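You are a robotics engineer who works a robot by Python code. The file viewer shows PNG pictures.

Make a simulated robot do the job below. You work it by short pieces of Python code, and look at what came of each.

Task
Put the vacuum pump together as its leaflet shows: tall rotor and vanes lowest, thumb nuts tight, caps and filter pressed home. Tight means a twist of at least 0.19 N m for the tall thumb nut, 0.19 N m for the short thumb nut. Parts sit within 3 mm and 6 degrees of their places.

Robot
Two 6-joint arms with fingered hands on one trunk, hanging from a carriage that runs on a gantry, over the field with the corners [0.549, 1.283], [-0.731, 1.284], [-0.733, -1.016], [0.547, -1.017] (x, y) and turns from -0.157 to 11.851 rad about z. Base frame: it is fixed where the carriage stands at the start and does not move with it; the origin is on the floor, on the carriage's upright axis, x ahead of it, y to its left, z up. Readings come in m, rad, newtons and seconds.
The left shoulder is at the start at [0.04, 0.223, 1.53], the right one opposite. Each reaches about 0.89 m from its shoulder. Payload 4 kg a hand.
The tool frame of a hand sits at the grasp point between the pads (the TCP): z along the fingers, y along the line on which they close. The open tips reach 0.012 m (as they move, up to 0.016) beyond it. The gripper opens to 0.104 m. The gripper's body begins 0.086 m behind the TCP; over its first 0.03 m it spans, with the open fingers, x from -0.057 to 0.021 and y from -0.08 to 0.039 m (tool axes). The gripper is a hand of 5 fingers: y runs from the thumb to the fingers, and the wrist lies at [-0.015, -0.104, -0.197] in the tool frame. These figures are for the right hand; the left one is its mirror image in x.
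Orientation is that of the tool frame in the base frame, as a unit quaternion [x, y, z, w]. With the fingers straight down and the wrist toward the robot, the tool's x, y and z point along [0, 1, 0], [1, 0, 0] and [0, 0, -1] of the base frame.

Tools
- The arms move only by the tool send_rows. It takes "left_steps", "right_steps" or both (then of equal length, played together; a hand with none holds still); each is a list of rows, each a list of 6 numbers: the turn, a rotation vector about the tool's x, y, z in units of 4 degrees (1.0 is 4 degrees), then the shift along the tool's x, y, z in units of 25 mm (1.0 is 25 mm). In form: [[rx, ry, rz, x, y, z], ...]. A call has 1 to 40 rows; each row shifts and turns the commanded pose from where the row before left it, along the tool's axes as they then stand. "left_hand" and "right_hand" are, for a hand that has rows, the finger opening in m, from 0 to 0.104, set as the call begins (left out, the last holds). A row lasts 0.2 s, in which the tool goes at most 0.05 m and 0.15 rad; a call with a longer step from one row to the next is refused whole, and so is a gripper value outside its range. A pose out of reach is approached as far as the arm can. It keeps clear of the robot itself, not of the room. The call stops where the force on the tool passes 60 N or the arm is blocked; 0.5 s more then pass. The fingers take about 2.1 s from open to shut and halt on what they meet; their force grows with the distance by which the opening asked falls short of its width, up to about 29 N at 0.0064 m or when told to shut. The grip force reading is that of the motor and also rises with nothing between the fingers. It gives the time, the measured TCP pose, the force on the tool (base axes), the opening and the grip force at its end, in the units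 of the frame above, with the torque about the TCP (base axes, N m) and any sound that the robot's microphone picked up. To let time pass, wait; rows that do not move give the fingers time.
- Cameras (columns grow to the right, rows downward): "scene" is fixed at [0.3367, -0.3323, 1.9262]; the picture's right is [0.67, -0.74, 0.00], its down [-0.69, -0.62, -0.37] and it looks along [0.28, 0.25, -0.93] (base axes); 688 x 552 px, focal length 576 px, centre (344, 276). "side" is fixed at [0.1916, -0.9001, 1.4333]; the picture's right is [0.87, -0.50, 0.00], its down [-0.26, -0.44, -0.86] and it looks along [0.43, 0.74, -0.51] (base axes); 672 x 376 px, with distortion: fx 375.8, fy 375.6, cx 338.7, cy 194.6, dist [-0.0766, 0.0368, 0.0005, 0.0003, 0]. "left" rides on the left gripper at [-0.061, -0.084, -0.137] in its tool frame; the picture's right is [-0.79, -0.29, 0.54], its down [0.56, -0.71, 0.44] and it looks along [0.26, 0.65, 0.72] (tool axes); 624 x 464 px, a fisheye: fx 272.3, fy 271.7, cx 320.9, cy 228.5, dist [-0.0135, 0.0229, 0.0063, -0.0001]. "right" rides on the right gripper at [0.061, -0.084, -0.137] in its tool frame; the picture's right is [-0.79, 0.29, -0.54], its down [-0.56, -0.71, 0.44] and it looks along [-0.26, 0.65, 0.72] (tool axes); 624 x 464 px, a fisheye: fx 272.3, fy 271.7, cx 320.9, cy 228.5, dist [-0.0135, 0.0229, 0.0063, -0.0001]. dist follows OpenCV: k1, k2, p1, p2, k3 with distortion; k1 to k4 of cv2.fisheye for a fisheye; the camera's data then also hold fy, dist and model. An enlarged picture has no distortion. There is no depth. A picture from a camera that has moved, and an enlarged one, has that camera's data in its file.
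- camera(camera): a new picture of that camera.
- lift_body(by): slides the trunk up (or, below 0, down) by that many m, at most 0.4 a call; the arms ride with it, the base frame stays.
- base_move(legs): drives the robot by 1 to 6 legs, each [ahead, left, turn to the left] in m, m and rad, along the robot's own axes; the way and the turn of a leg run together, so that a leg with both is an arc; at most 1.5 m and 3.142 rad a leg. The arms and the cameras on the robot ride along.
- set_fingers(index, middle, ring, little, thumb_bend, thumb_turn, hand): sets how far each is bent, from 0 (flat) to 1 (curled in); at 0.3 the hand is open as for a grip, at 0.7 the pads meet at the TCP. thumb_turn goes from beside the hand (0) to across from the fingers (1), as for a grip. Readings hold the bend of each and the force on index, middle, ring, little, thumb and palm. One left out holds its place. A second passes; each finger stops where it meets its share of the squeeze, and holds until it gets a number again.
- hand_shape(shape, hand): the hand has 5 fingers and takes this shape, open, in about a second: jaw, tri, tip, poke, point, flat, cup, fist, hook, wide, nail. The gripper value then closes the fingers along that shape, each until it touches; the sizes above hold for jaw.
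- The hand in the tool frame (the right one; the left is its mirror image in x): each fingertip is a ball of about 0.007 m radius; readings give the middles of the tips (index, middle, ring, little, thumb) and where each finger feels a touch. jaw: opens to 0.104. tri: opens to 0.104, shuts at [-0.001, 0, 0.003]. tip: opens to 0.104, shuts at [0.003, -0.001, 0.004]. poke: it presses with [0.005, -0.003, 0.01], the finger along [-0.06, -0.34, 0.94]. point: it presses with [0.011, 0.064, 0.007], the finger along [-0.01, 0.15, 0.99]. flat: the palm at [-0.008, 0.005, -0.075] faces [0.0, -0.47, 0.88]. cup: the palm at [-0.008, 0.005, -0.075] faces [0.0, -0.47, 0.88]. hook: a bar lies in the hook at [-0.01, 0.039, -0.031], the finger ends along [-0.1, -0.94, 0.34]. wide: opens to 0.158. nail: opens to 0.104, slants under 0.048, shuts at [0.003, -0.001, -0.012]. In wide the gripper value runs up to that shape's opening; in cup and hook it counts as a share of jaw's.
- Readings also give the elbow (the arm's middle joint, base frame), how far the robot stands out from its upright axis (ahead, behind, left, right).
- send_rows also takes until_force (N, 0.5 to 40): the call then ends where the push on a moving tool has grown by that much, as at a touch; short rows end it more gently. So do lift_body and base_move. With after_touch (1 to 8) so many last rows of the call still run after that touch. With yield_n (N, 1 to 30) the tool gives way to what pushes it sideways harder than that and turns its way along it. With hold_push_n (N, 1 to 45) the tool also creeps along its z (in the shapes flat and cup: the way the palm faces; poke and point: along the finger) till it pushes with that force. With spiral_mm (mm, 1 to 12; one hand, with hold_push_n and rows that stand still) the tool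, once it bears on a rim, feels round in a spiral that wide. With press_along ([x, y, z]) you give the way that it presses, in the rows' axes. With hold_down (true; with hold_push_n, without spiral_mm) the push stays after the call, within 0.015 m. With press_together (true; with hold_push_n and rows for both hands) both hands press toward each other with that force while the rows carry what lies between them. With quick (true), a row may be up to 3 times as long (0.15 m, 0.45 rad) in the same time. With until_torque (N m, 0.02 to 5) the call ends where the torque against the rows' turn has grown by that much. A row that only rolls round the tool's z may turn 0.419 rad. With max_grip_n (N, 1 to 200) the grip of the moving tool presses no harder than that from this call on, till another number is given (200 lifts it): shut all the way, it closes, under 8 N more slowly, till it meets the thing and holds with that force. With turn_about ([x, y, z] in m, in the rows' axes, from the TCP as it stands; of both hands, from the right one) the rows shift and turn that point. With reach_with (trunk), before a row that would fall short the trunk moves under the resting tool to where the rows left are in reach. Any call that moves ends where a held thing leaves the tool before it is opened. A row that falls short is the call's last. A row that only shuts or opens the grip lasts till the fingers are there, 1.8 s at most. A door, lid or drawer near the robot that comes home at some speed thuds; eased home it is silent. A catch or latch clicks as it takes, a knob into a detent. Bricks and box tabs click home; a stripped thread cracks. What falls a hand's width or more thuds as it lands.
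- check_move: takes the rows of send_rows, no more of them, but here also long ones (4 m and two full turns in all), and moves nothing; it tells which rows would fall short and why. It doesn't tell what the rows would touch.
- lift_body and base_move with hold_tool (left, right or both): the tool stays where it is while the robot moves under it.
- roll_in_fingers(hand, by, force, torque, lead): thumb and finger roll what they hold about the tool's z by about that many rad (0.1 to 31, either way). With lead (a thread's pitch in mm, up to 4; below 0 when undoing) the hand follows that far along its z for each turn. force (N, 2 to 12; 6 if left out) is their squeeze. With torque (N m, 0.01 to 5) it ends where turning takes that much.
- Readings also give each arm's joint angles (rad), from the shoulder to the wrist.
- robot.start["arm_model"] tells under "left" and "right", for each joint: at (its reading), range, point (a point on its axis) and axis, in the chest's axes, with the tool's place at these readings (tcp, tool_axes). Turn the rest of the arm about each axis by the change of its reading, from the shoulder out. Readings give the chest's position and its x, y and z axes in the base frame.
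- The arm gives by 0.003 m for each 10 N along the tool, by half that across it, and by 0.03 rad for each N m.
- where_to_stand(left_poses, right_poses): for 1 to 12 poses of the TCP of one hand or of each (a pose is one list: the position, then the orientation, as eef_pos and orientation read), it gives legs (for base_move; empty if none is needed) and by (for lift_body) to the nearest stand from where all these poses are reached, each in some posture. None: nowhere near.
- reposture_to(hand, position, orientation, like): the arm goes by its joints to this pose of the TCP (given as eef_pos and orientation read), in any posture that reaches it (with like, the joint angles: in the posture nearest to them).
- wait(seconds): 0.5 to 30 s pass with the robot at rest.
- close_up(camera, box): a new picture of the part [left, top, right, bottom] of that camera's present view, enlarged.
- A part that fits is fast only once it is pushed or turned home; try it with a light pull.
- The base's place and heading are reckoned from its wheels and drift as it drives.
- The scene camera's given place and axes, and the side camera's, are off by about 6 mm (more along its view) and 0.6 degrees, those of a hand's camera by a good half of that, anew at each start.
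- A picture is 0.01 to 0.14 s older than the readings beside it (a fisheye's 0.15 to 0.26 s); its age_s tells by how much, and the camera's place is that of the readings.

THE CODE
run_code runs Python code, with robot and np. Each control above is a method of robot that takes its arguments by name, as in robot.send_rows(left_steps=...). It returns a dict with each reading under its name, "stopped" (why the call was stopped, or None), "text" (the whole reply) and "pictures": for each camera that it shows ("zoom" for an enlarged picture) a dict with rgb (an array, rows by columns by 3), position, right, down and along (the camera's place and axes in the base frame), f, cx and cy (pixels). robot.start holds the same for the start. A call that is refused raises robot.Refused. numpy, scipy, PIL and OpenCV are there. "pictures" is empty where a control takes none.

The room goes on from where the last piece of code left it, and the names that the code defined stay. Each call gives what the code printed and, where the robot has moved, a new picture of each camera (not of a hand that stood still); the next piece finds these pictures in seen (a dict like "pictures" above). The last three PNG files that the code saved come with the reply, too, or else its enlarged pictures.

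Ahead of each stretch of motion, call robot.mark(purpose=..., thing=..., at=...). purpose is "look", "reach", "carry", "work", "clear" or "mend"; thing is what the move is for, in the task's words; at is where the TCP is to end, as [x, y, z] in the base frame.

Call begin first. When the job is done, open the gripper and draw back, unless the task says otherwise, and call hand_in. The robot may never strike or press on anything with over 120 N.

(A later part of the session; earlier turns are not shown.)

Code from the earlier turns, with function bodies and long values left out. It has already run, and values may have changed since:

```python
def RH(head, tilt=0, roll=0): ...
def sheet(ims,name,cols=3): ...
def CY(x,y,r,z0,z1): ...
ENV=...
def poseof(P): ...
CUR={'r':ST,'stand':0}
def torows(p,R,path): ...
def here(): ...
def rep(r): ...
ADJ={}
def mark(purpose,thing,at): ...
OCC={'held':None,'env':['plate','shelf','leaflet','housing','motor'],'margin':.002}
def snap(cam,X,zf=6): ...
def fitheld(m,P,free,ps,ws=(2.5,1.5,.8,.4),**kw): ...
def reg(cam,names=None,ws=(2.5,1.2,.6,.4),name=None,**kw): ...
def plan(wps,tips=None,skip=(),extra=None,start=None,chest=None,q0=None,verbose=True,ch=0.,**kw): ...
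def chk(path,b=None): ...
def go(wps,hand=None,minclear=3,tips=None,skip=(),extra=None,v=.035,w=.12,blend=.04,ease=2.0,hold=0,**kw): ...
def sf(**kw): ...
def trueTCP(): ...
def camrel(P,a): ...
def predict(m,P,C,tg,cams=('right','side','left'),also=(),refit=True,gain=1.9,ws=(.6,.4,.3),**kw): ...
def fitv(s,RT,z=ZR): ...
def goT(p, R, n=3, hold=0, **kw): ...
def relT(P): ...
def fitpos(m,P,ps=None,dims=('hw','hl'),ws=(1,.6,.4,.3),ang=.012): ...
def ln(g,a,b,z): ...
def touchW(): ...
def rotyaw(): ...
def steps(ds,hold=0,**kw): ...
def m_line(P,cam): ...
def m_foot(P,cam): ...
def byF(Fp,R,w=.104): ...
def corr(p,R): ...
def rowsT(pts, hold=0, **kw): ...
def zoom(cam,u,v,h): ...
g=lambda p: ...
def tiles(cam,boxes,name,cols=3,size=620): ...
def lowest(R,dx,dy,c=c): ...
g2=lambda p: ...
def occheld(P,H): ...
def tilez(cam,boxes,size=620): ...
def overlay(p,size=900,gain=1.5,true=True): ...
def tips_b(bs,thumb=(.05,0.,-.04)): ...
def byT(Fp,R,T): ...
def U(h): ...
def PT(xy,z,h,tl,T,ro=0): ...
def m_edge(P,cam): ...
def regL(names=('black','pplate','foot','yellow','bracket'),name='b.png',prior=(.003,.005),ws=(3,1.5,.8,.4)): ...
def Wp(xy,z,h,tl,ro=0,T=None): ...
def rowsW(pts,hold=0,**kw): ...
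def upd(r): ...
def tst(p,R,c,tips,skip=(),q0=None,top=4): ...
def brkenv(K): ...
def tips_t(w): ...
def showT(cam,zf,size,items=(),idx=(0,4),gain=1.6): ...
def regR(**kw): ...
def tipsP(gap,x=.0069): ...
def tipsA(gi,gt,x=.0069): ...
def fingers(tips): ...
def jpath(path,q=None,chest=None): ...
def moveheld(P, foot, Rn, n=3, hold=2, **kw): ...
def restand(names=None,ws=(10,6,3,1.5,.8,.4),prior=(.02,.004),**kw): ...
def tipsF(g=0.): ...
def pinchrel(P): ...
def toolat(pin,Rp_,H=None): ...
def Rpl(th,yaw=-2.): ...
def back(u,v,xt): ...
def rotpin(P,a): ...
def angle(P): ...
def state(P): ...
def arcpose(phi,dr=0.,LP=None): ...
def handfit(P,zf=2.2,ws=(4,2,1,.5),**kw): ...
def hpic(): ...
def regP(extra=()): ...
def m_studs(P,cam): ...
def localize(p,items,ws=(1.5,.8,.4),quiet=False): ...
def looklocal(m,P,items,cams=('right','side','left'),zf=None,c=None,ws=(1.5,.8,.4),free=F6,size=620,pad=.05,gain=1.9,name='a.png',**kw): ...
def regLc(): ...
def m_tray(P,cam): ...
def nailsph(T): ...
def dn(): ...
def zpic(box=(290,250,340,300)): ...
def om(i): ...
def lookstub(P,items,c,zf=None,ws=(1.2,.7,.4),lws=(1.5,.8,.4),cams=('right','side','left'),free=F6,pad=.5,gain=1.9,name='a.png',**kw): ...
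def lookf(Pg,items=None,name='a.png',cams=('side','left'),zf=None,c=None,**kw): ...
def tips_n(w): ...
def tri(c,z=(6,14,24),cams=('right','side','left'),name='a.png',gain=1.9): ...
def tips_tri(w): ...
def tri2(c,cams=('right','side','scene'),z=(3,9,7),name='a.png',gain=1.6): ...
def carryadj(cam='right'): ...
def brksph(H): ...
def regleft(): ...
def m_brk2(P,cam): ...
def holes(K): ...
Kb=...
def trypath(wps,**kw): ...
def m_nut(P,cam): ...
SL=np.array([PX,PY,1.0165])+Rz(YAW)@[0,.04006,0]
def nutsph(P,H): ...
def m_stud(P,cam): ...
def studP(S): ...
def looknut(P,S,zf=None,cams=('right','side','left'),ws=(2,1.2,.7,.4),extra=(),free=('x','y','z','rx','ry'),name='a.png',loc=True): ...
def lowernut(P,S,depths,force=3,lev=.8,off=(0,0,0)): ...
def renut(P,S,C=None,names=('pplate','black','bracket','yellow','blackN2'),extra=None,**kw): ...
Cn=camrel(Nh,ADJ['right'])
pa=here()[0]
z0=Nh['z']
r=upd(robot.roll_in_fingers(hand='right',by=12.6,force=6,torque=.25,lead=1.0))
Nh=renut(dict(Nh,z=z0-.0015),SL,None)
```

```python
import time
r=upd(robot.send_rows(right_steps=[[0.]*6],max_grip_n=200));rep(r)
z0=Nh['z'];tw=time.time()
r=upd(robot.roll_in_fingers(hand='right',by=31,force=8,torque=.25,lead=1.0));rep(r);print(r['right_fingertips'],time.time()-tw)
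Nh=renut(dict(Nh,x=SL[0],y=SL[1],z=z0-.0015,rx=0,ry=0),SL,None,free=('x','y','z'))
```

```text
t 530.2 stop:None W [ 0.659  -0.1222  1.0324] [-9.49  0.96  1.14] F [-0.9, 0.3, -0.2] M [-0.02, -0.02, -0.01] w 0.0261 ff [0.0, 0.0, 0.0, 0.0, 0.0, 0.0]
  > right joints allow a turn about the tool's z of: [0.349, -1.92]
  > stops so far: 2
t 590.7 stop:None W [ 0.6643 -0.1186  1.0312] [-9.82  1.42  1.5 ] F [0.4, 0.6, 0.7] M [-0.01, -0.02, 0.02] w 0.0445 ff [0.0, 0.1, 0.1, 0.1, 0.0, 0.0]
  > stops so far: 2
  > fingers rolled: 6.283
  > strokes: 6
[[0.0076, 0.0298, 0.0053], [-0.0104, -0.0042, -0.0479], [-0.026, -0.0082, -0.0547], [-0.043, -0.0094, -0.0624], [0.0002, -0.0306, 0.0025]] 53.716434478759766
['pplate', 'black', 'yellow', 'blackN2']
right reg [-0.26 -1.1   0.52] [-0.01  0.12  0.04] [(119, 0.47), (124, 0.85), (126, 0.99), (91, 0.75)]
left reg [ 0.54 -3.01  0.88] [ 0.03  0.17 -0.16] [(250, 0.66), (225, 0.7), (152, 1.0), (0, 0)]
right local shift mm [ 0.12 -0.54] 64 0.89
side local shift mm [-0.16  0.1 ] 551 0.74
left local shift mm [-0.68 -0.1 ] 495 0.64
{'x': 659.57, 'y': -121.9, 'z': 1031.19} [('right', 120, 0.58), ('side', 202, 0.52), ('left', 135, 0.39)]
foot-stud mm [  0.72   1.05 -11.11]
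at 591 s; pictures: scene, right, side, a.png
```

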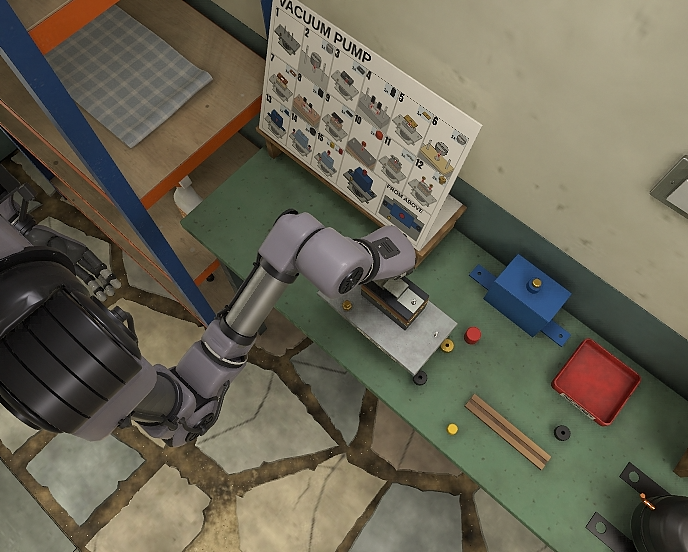

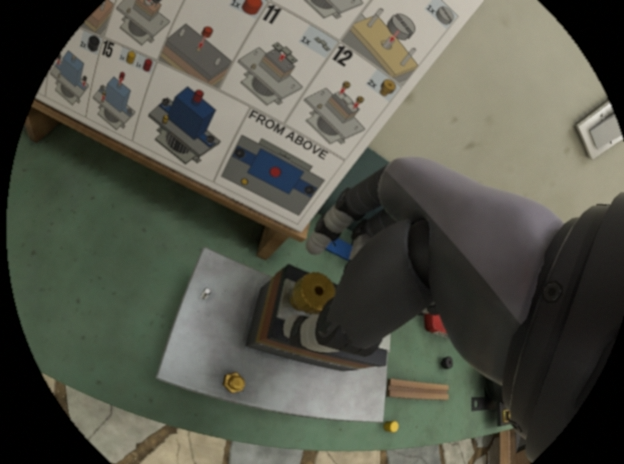

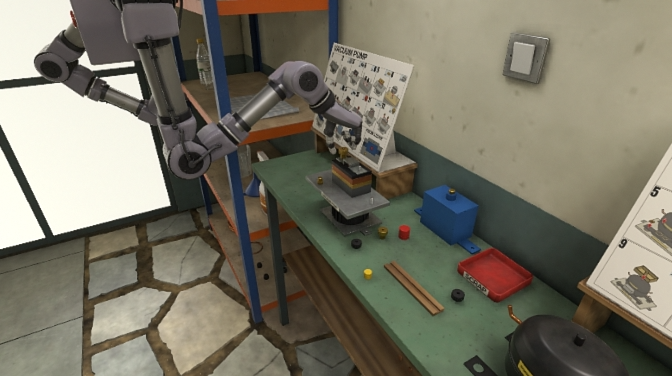

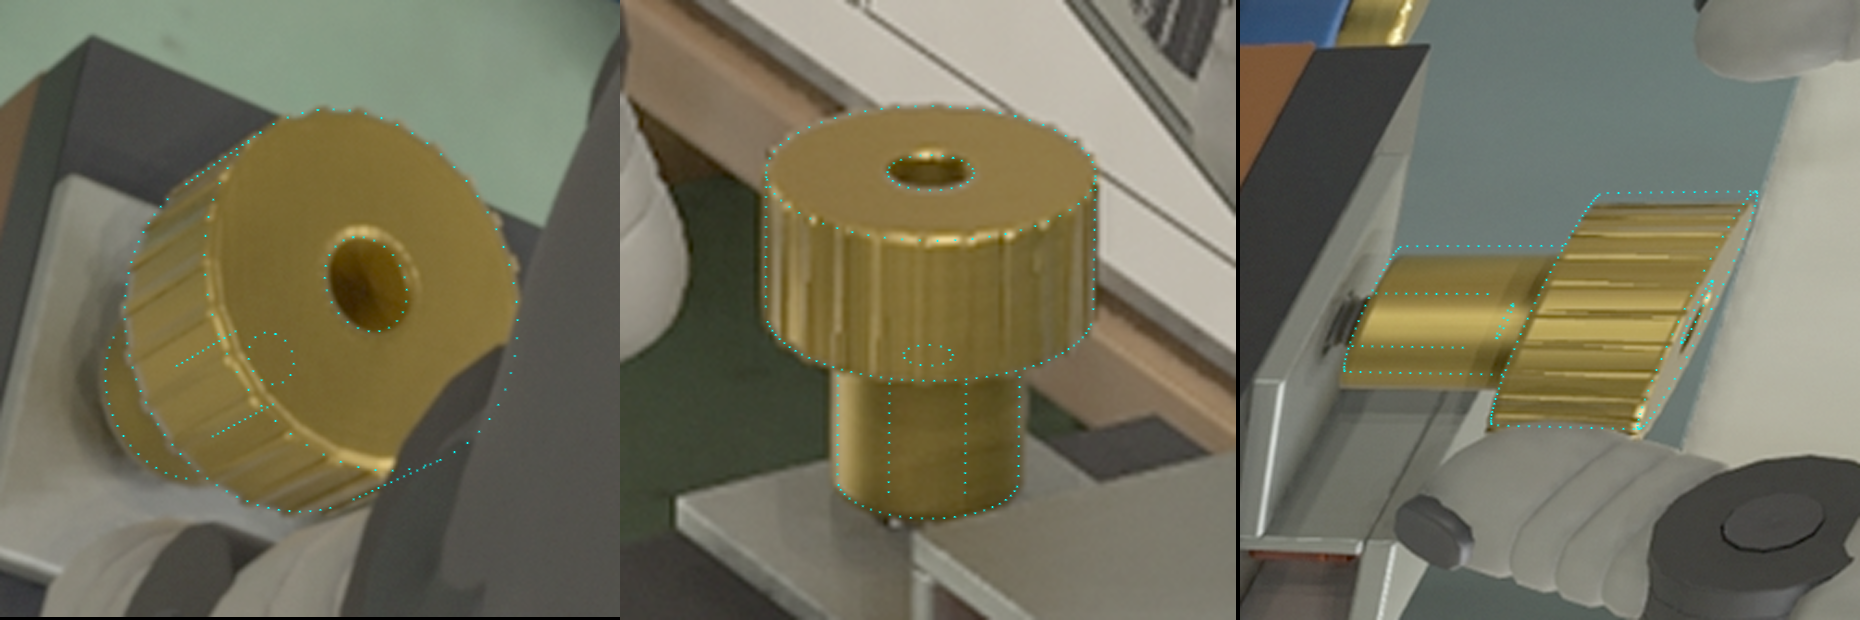

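```python
def ztop(P,S,cams=('side','left'),extra=None):
    zf={'side':10,'left':16,'scene':10};items=[(m_brk2,Kb)] if extra is None else extra
    ps=[localize(snap(k,poseof(P)[0]-[0,0,.014],zf[k]),items,ws=(1.2,.7,.4),quiet=True) for k in cams]
    out=[fitheld(m_nut,P,('x','z'),[p],(1.5,.8,.4,.3),quiet=True) for p in ps];print('top z mm',[round(o['z']*1000,2) for o in out]);ztop.ps=ps;return out[0]
OCC['held']=None;Nh=dict(Nh,x=SL[0],y=SL[1],rs=.0073)
Nz=ztop(Nh,SL)
pt,Rt=trueTCP();T=np.array(CUR['r']['right_fingertips']);print(pt,T[0]@Rt.T+pt)
R1=RH(-5,8,0);Ti=np.array([.0085,.0345,.0045])
tipgoal=np.array([SL[0]+.0083-.001,SL[1],Nz['z']+.0086+.002])
p1=tipgoal-R1@Ti;pc,Rcm=corr(p1,R1);p0,R0n=here();print((pc-p0)*1000)
ENV['nutL']=CY(SL[0],SL[1],.0127,1.002,Nz['z'])
wps=[(p0+[0,-.001,.012],R0n),(p0+[-.004,-.003,.022],RH(-8,3,1)),(pc+[0,0,.005],Rcm),(pc,Rcm)]
path=plan(wps,tips=tips_t(.054),v=.012,blend=.008);print(chk(path))
```

```text
top z mm [1031.53, 1031.32]
[ 0.6639 -0.1184  1.0318] [ 0.6947 -0.1159  1.0274]
[-33.1595  -9.9748   9.975 ]
7 rows ikerr 0.0000 margins [0.93 0.38 0.15 2.75 0.47 2.86] |j6|>1.35 qend [-0.22  0.05  2.35 -0.04 -1.35  0.11] 
   [(3.9, 'nutL', 'i', 0.91), (18.6, 'studL', 'i', 0.91), (24.3, 'stack', 't', 0.0), (24.5, 'bracket', 't', 0.0), (39.0, 'stub', 'i', 0.91), (61.4, 'studR', 'l', 0.0)]
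every row is in reach
at 591 s; pictures: scene, side, 2339_zoom.png, 2340_zoom.png
```

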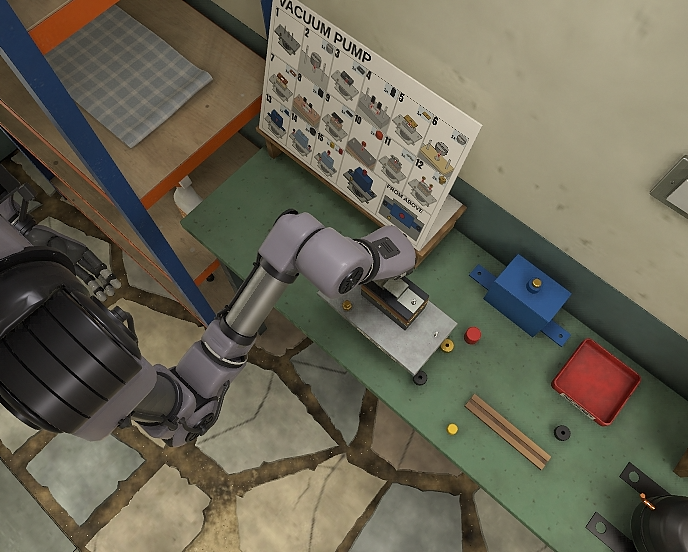

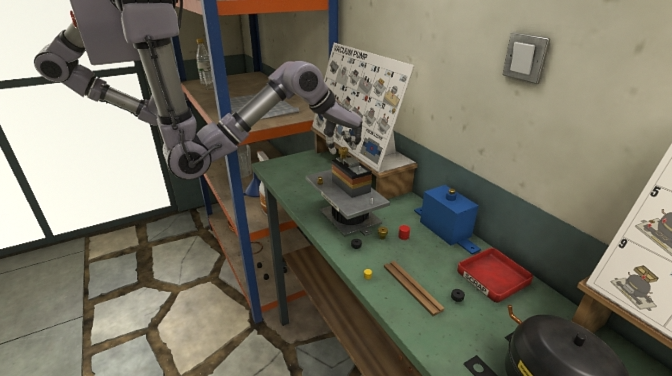

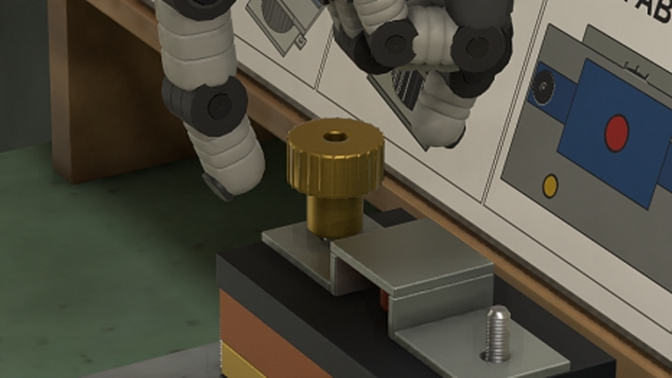

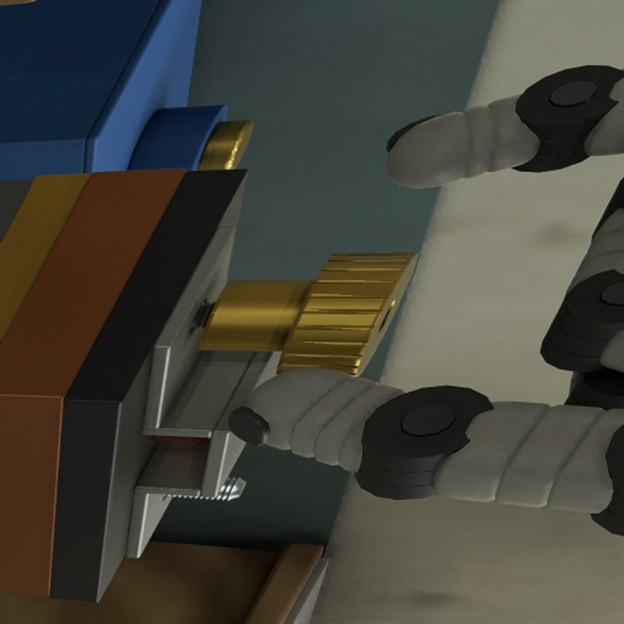

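```python
Ti=np.array(CUR['r']['right_fingertips'][0]);R1=RH(-3,8,0)
tipgoal=np.array([SL[0]+.0083,SL[1],Nz['z']+.0086+.003])
p1=tipgoal-R1@Ti;pc,Rcm=corr(p1,R1);p0,R0n=here()
wps=[(p0+[0,-.001,.014],R0n),(p0+[-.005,-.003,.021],RH(-8,3,1)),(pc+[0,0,.004],Rcm),(pc,Rcm)]
mark('work','tall thumb nut',pc-[0,0,.004])
go(wps,v=.012,blend=.008,hold=1)
r=steps([[0,0,-z] for z in(1.3,2.6,3.9,5.2,6.5,7.8)],until_force=2.0)
OCC['held']=None;reg('right',['pplate','black','bracket','yellow','blackN2']);pt,Rt=trueTCP()
print('ball',(Rt@np.array(CUR['r']['right_fingertips'][0])+pt-[SL[0],SL[1],Nz['z']])*1000,'touch',None if not r.get('right_touch') else (Rt@np.array(r['right_touch'][0])+pt-[SL[0],SL[1],Nz['z']])*1000)
tri(SL+[0,0,.015],z=(4,10,16),gain=1.6)
```

```text
7 rows ikerr 0.0000 margins [0.95 0.37 0.16 2.75 0.47 2.86] |j6|>1.36 qend [-0.21  0.08  2.35  0.01 -1.36  0.11] 
   [(4.1, 'nutL', 'i', 0.9), (19.2, 'studL', 'i', 0.9), (22.3, 'bracket', 't', 0.0), (23.4, 'stack', 'i', 0.0), (39.2, 'stub', 'i', 0.9), (61.0, 'studR', 'l', 0.0)]
t 592.5 stop:None W [ 0.6364 -0.1292  1.0454] [-3.14  8.03 -0.18] F [0.0, -0.7, -0.2] M [-0.04, 0.01, -0.03] w 0.0445 ff [0.0, 0.0, 0.0, 0.1, 0.0, 0.0]
  > right joints allow a turn about the tool's z of: [0.349, -1.92]
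  > stops so far: 2
  miss mm [-0.53 -0.06  1.78] deg [-0.21  0.09 -0.14]
t 593.9 stop:stopped in row 5 (right hand): the force on the tool changed by as much as was asked; the commanded pose now lies on the row's line, as far along as the tool got W [ 0.6367 -0.1302  1.0417] [-3.23  7.95 -0.1 ] F [0.6, -0.4, 0.5] M [-0.01, 0.0, 0.02] w 0.0472 ff [0.0, 0.0, 0.1, 0.0, 0.0, 0.1]
  > right joints allow a turn about the tool's z of: [0.349, -1.92]
  > stops so far: 2
  > stopped in row 5 (right hand): the force on the tool changed by as much as was asked; the commanded pose now lies on the row's line, as far along as the tool got
  tip [ 0.6662 -0.1232  1.0427] None
['pplate', 'black', 'bracket', 'yellow', 'blackN2']
right reg [-1.59 -0.63  1.05] [-0.07 -0.05  0.04] [(167, 0.46), (134, 0.85), (249, 0.87), (126, 1.0), (157, 0.8)]
ball [ 6.8381  0.3717 10.6209] touch None
at 594 s; pictures: scene, right, side, a.png
```

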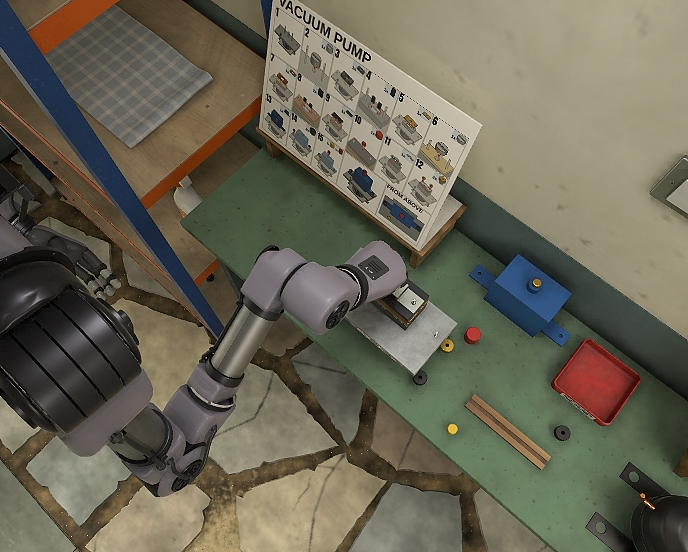

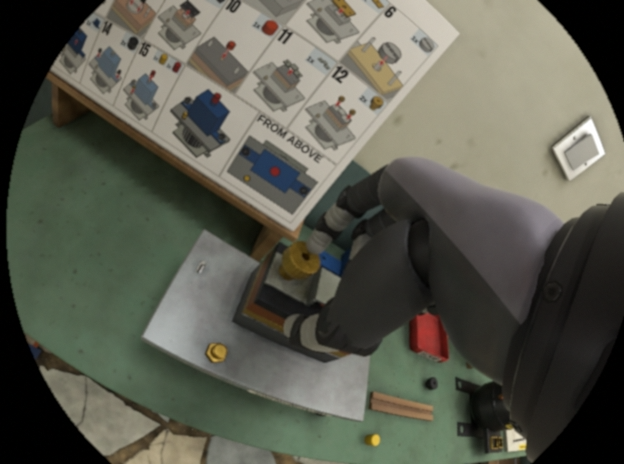

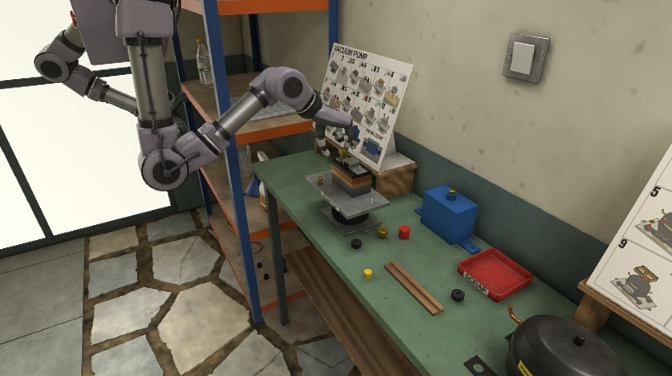

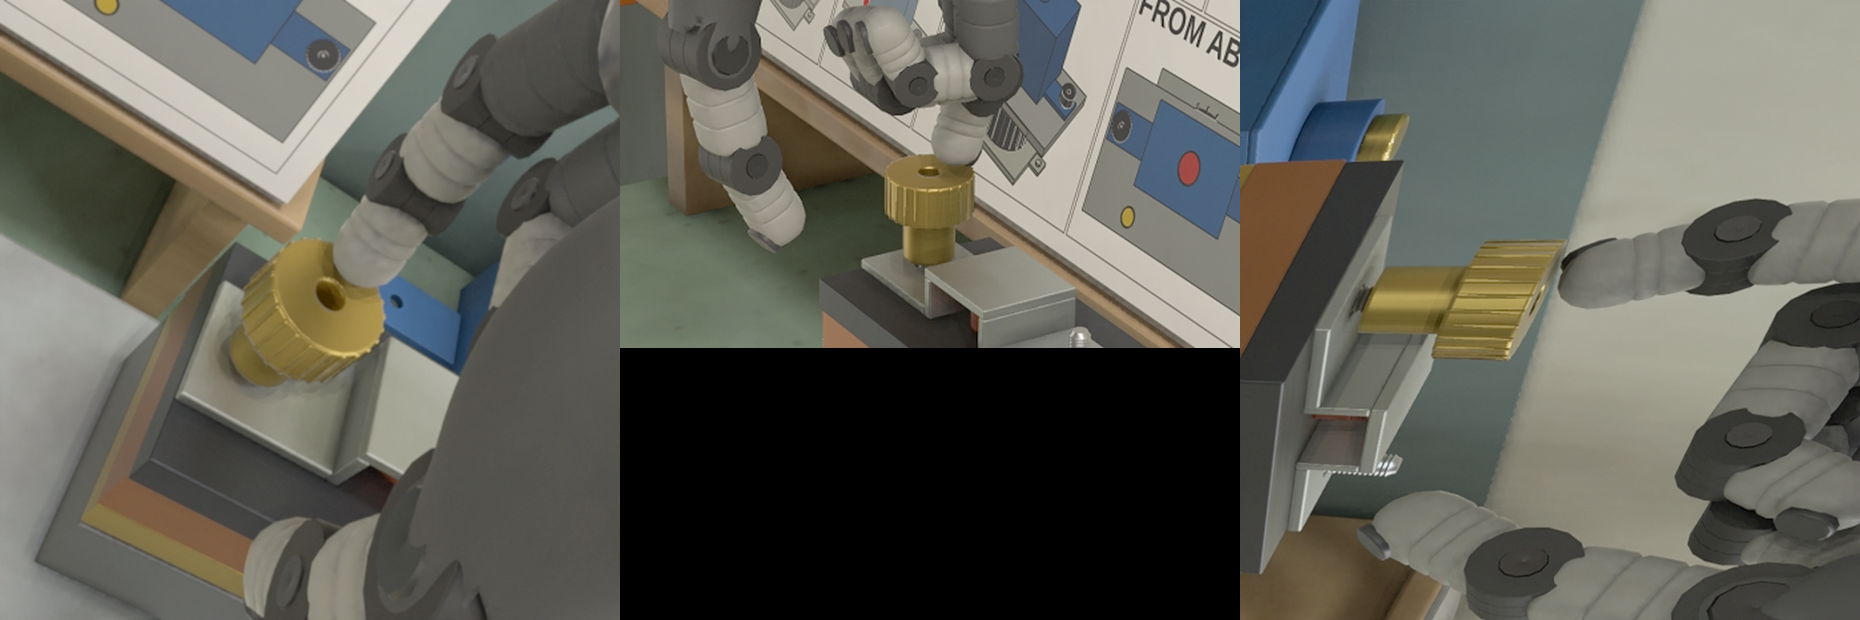

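```python
def dial(c_rel,rad_,turns,push=4,per=12,pre=2,a0=None,sink=.001):
    # c_rel: circle centre from the present fingertip (m); clockwise from above
    p0,R0n=here();c=np.r_[c_rel,0.];a0=np.arctan2(-c[1],-c[0]);n=int(round(turns*per));r0=np.hypot(c[0],c[1])
    pts=[(p0,R0n)]*pre
    for k in range(1,n+1):
        a=a0-2*np.pi*k/per;rr=rad_+(r0-rad_)*max(0,1-k/3);pts.append((p0+c+[rr*np.cos(a),rr*np.sin(a),0],R0n))
    assert len(pts)<=40
    r=upd(robot.send_rows(right_steps=torows(p0,R0n,pts),hold_push_n=push,press_along=dn()));rep(r);print('moved',np.round((here()[0]-p0)*1000,2),touchW() if r.get('right_touch') else None);return r
r=dial([-.0073,-.0004],.008,2)
regleft();Nz=ztop(dict(Nz,z=Nz['z']-.001,x=SL[0]),SL)
tri(SL+[0,0,.015],z=(4,10,16),gain=1.6)
```

```text
t 599.6 stop:None W [ 0.6426 -0.1292  1.0403] [-3.34  9.    0.18] F [9.5, 2.9, 6.6] M [0.07, -0.26, -0.02] w 0.0435 ff [13.9, 0.0, 0.0, 0.0, 0.1, 0.0]
  > right joints allow a turn about the tool's z of: [0.349, -1.92]
  > stops so far: 2
moved [ 5.9  1.  -1.4] [array([ 0.6698, -0.1206,  1.0332]), None, None, None, None]
left reg [ 0.46 -4.25  0.75] [ 0.07  0.18 -0.07] [(272, 0.61), (225, 0.7), (152, 1.0), (0, 0)]
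top z mm [1031.52, 1031.2]
at 600 s; pictures: scene, right, side, a.png
```

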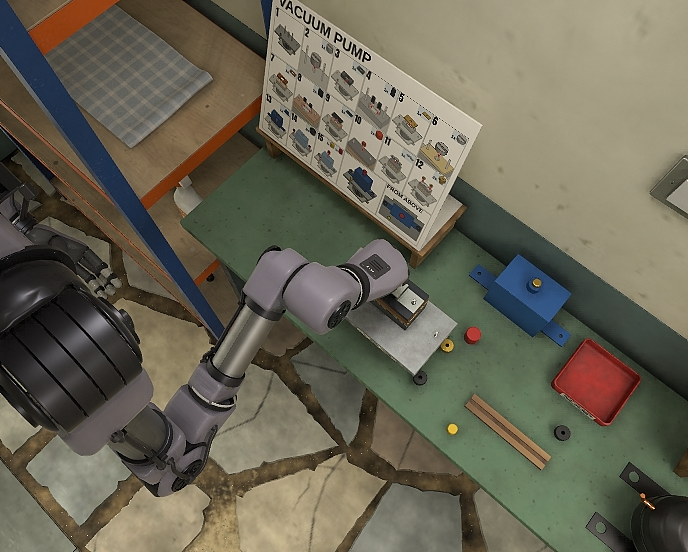

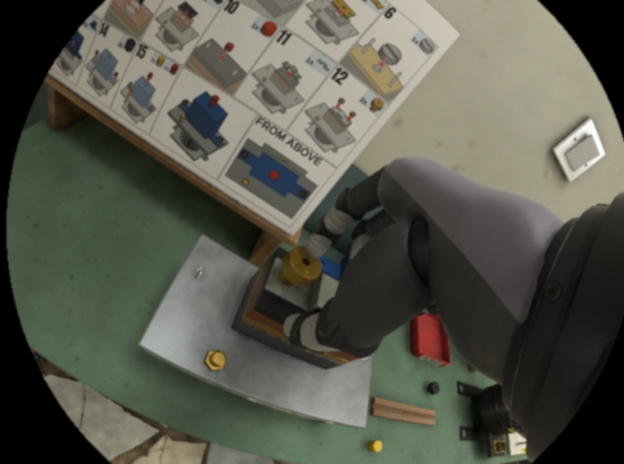

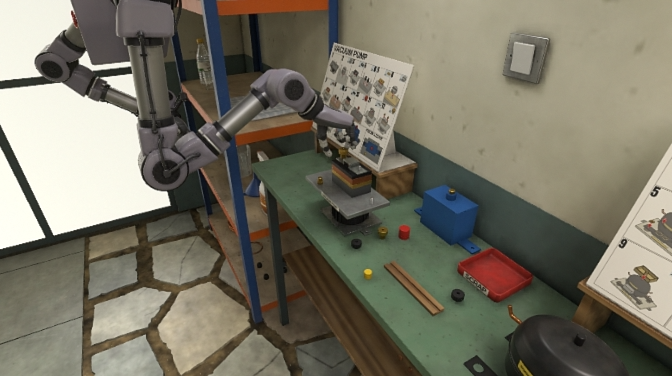

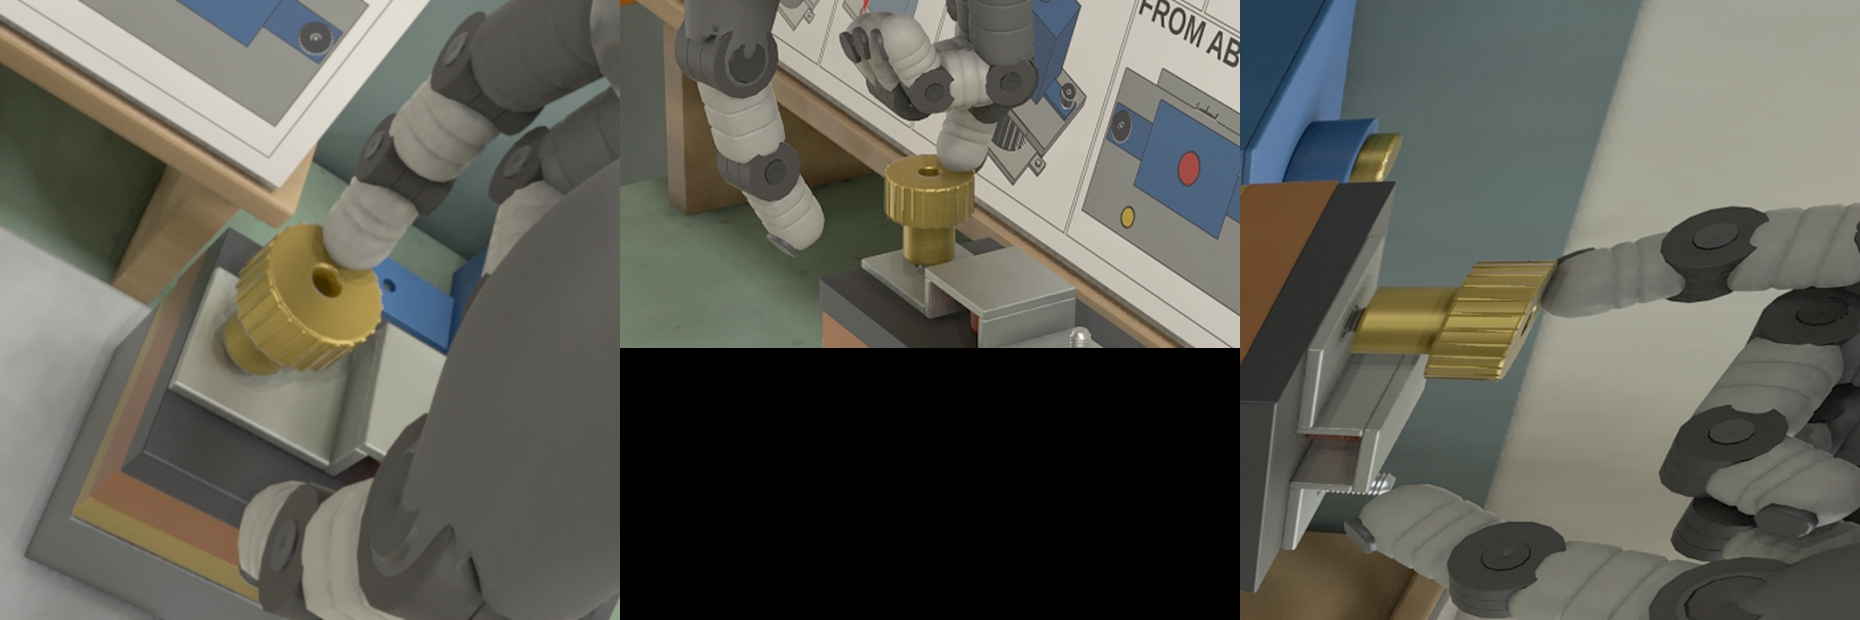

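```python
r=steps([[3,1,1.5],[6,1,4],[11,.5,4],[15.5,0,1],[16.5,0,-5],[16.5,0,-10],[16.5,0,-12]],hold=1)
OCC['held']=None;reg('right',['pplate','black','bracket','yellow','blackN2']);pt,Rt=trueTCP()
ball=Rt@np.array(CUR['r']['right_fingertips'][0])+pt;print('ball',(ball-[SL[0],SL[1],Nz['z']])*1000,ball)
sheet([showT('right',4,620,[(m_nut,Nh)],idx=(0,)),showT('side',10,620,[(m_nut,Nh)],idx=(0,)),showT('left',14,620,[(m_nut,Nh)],idx=(0,))],'a.png')
```

```text
t 601.7 stop:None W [ 0.6538 -0.1282  1.0376] [-3.05  9.56  0.58] F [-14.3, 6.2, 32.5] M [0.21, -0.49, 0.16] w 0.0387 ff [32.9, 0.0, 0.0, 0.0, 0.1, 0.0]
  > right joints allow a turn about the tool's z of: [0.524, -1.92]
  > stops so far: 2
  tip [ 0.6705 -0.1216  1.0395] [array([ 0.6701, -0.1219,  1.0335]), None, None, None, None]
['pplate', 'black', 'yellow', 'blackN2']
right reg [-0.35 -0.96  1.16] [0.02 0.24 0.17] [(176, 0.55), (192, 0.81), (126, 0.96), (157, 0.78)]
ball [10.2594  0.758   7.3404] [ 0.6691 -0.1222  1.0389]
at 603 s; pictures: scene, right, side, a.png
```

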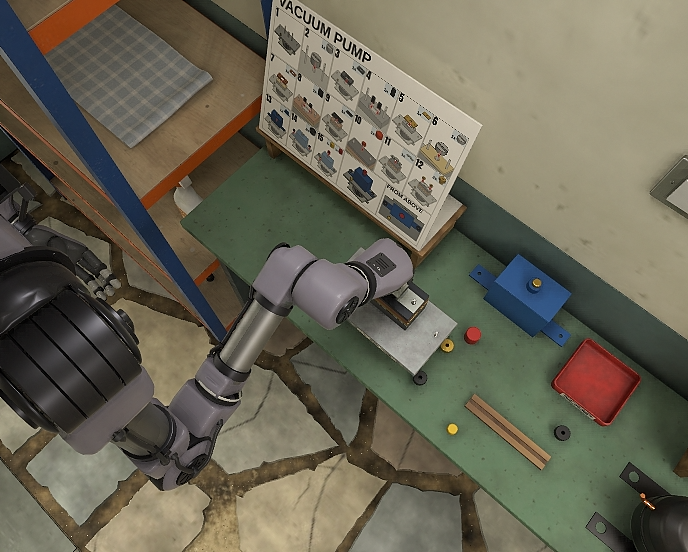

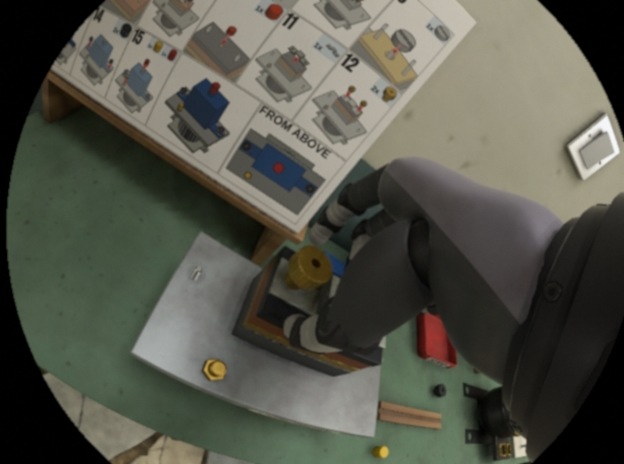

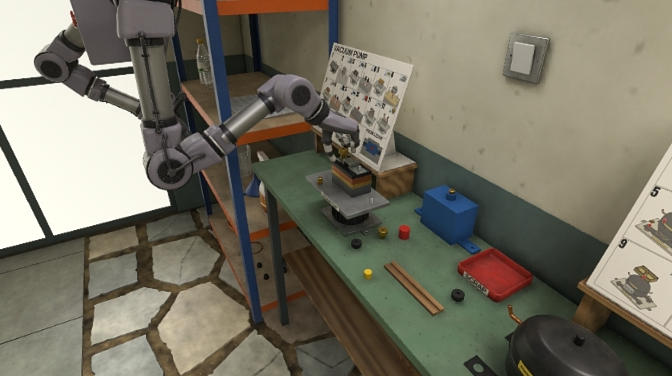

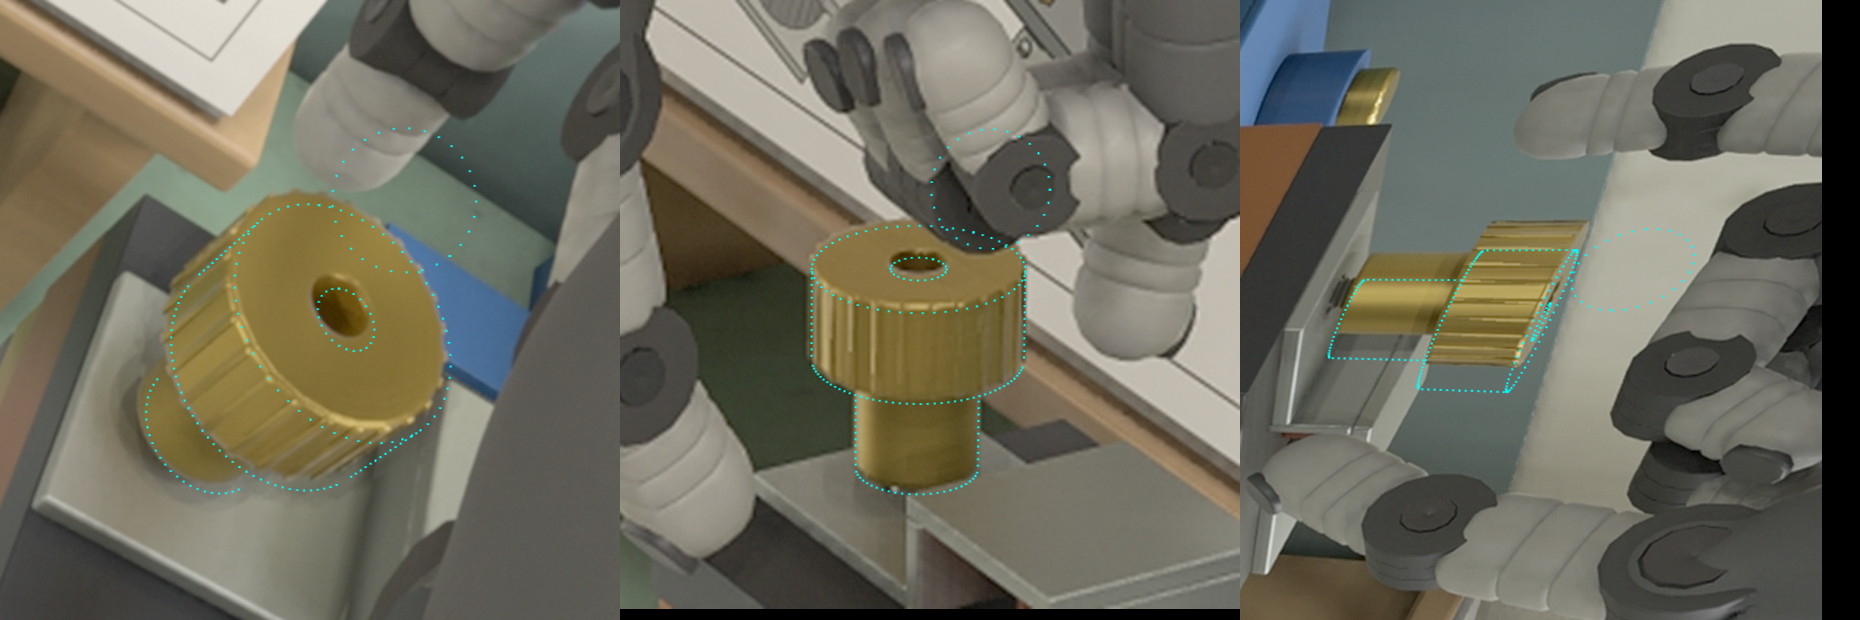

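```python
r=upd(robot.wait(seconds=.5));rep(r)
OCC['held']=None;reg('right',['pplate','black','bracket','yellow','blackN2']);regleft();pt,Rt=trueTCP()
Nz=ztop(dict(Nz,x=SL[0]),SL)
ball=Rt@np.array(CUR['r']['right_fingertips'][0])+pt;print('ball',(ball-[SL[0],SL[1],Nz['z']])*1000,ball)
sheet([showT('right',4,620,[(m_nut,Nh)],idx=(0,)),showT('side',10,620,[(m_nut,Nh)],idx=(0,)),showT('left',14,620,[(m_nut,Nh)],idx=(0,))],'a.png')
```

```text
t 603.4 stop:None W [ 0.6552 -0.1302  1.0236] [-3.07  8.12 -0.11] F [-0.8, 0.6, -0.2] M [-0.01, 0.02, 0.01] w 0.0465 ff [0.1, 0.0, 0.0, 0.0, 0.0, 0.0]
  > stops so far: 2
['pplate', 'black', 'yellow', 'blackN2']
right reg [-1.3  -0.91  1.  ] [-0.08 -0.02  0.02] [(174, 0.47), (165, 0.83), (126, 0.98), (156, 0.79)]
left reg [-0.21 -4.34  1.01] [ 0.02  0.11 -0.2 ] [(257, 0.69), (224, 0.78), (153, 1.0), (0, 0)]
top z mm [1031.61, 1031.28]
ball [24.8149 -0.673  -9.38  ] [ 0.6837 -0.1236  1.0222]
at 603 s; pictures: scene, right, side, a.png
```

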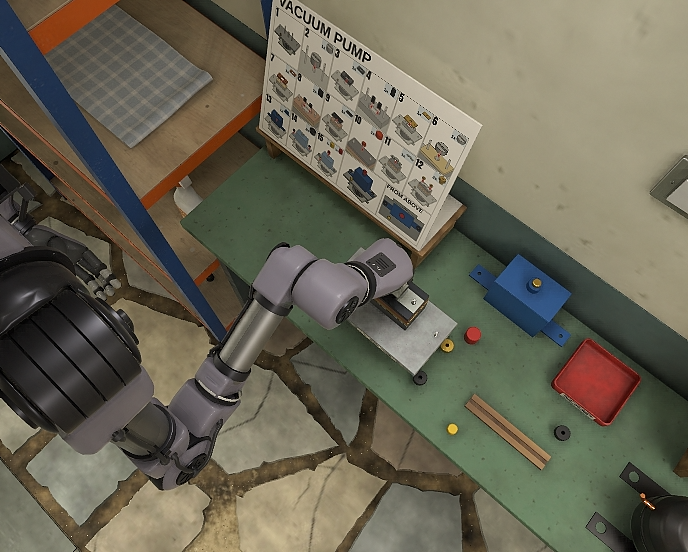

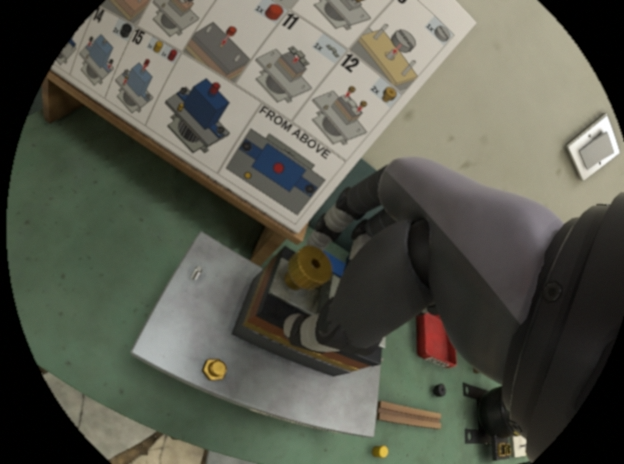

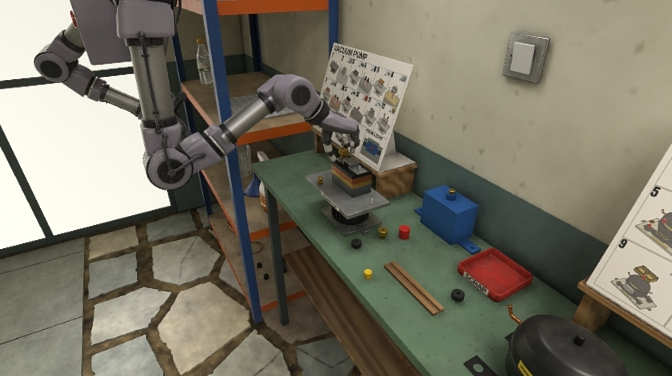

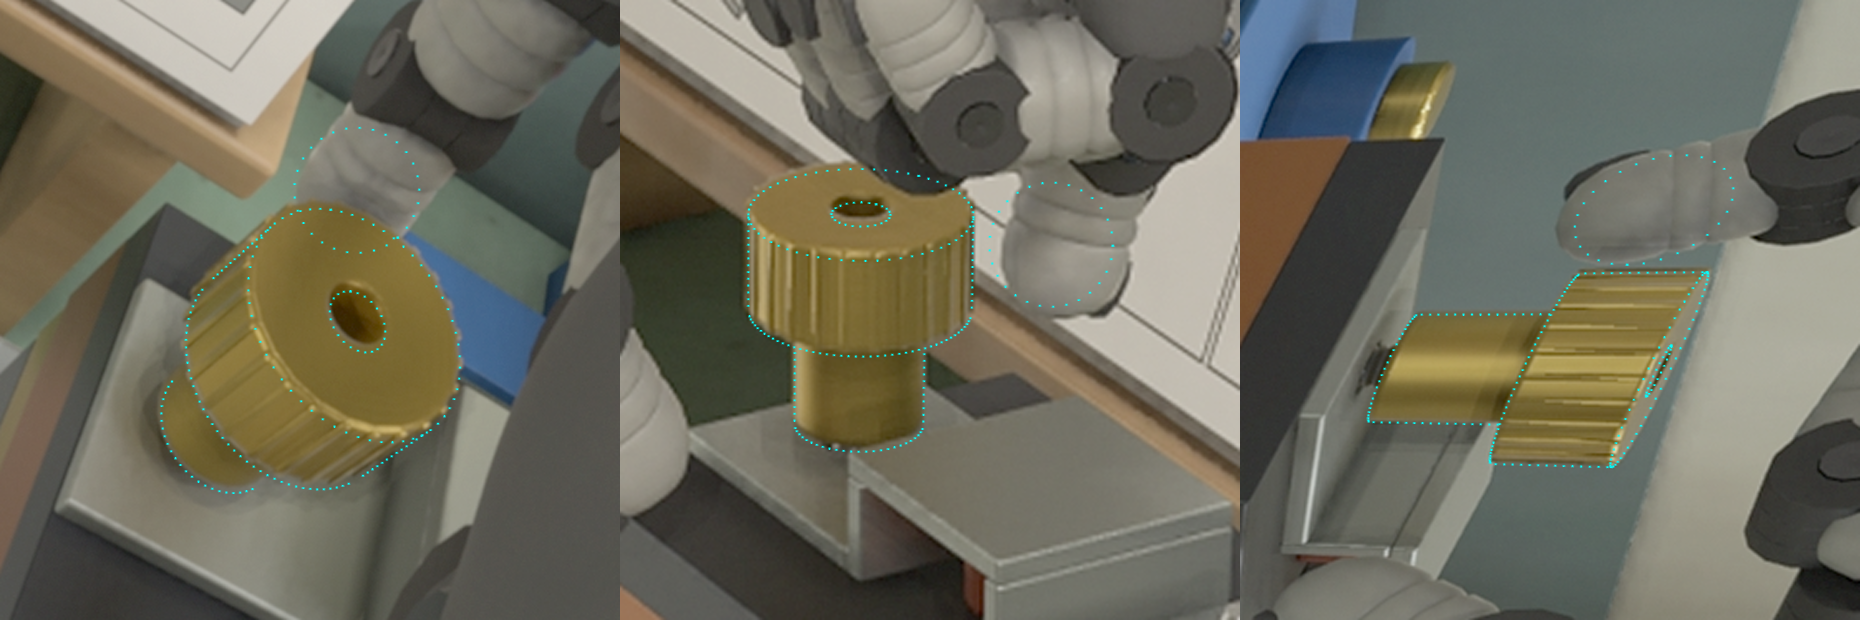

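```python
def rimrows(c_rel,rad_,circles,dz=0.,per=20,lead=3):
    p0,R0n=here();c=np.r_[c_rel,0.];a0=np.arctan2(-c[1],-c[0]);r0=np.hypot(c[0],c[1]);n=int(round(circles*per));pts=[]
    for k in range(1,n+1):
        s=min(1,k/lead);a=a0-2*np.pi*(k-s*(2-s)*lead/3 if r0-rad_>.002 else k)/per;rr=r0+(rad_-r0)*s;pts.append((p0+c+[rr*np.cos(a),rr*np.sin(a),dz*min(1,k/2)],R0n))
    return pts
pts=rimrows([-.0256,.0014],.017,1.05,dz=.0048)
p0=here()[0];print(np.round([(p-p0)*1000 for p,_ in pts[:5]],1))
r=upd(robot.send_rows(right_steps=torows(*here(),pts),until_force=8));rep(r);print((here()[0]-pts[-1][0])*1000,touchW() if r.get('right_touch') else None)
regleft();Nz=ztop(dict(Nz,z=Nz['z']-.0008,x=SL[0]),SL)
tri(SL+[0,0,.010],z=(4,10,16),gain=1.6)
```

```text
[[ -3.3  -3.    2.4]
 [ -7.3  -6.4   4.8]
 [-12.4  -9.3   4.8]
 [-16.4 -12.9   4.8]
 [-21.2 -15.    4.8]]
t 608.3 stop:None W [ 0.6458 -0.1293  1.0269] [-3.07  8.12 -0.11] F [1.5, 0.9, 0.7] M [0.01, -0.04, 0.0] w 0.0481 ff [2.1, 0.0, 0.0, 0.0, 0.0, 0.1]
  > right joints allow a turn about the tool's z of: [0.524, -1.92]
  > stops so far: 2
[-0.7748  0.4266 -1.5   ] [array([ 0.6717, -0.1231,  1.028 ]), None, None, None, None]
left reg [-0.33 -4.27  0.97] [ 0.02  0.11 -0.17] [(266, 0.68), (225, 0.74), (152, 1.0), (0, 0)]
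top z mm [1031.27, 1031.0]
at 608 s; pictures: scene, right, side, a.png
```

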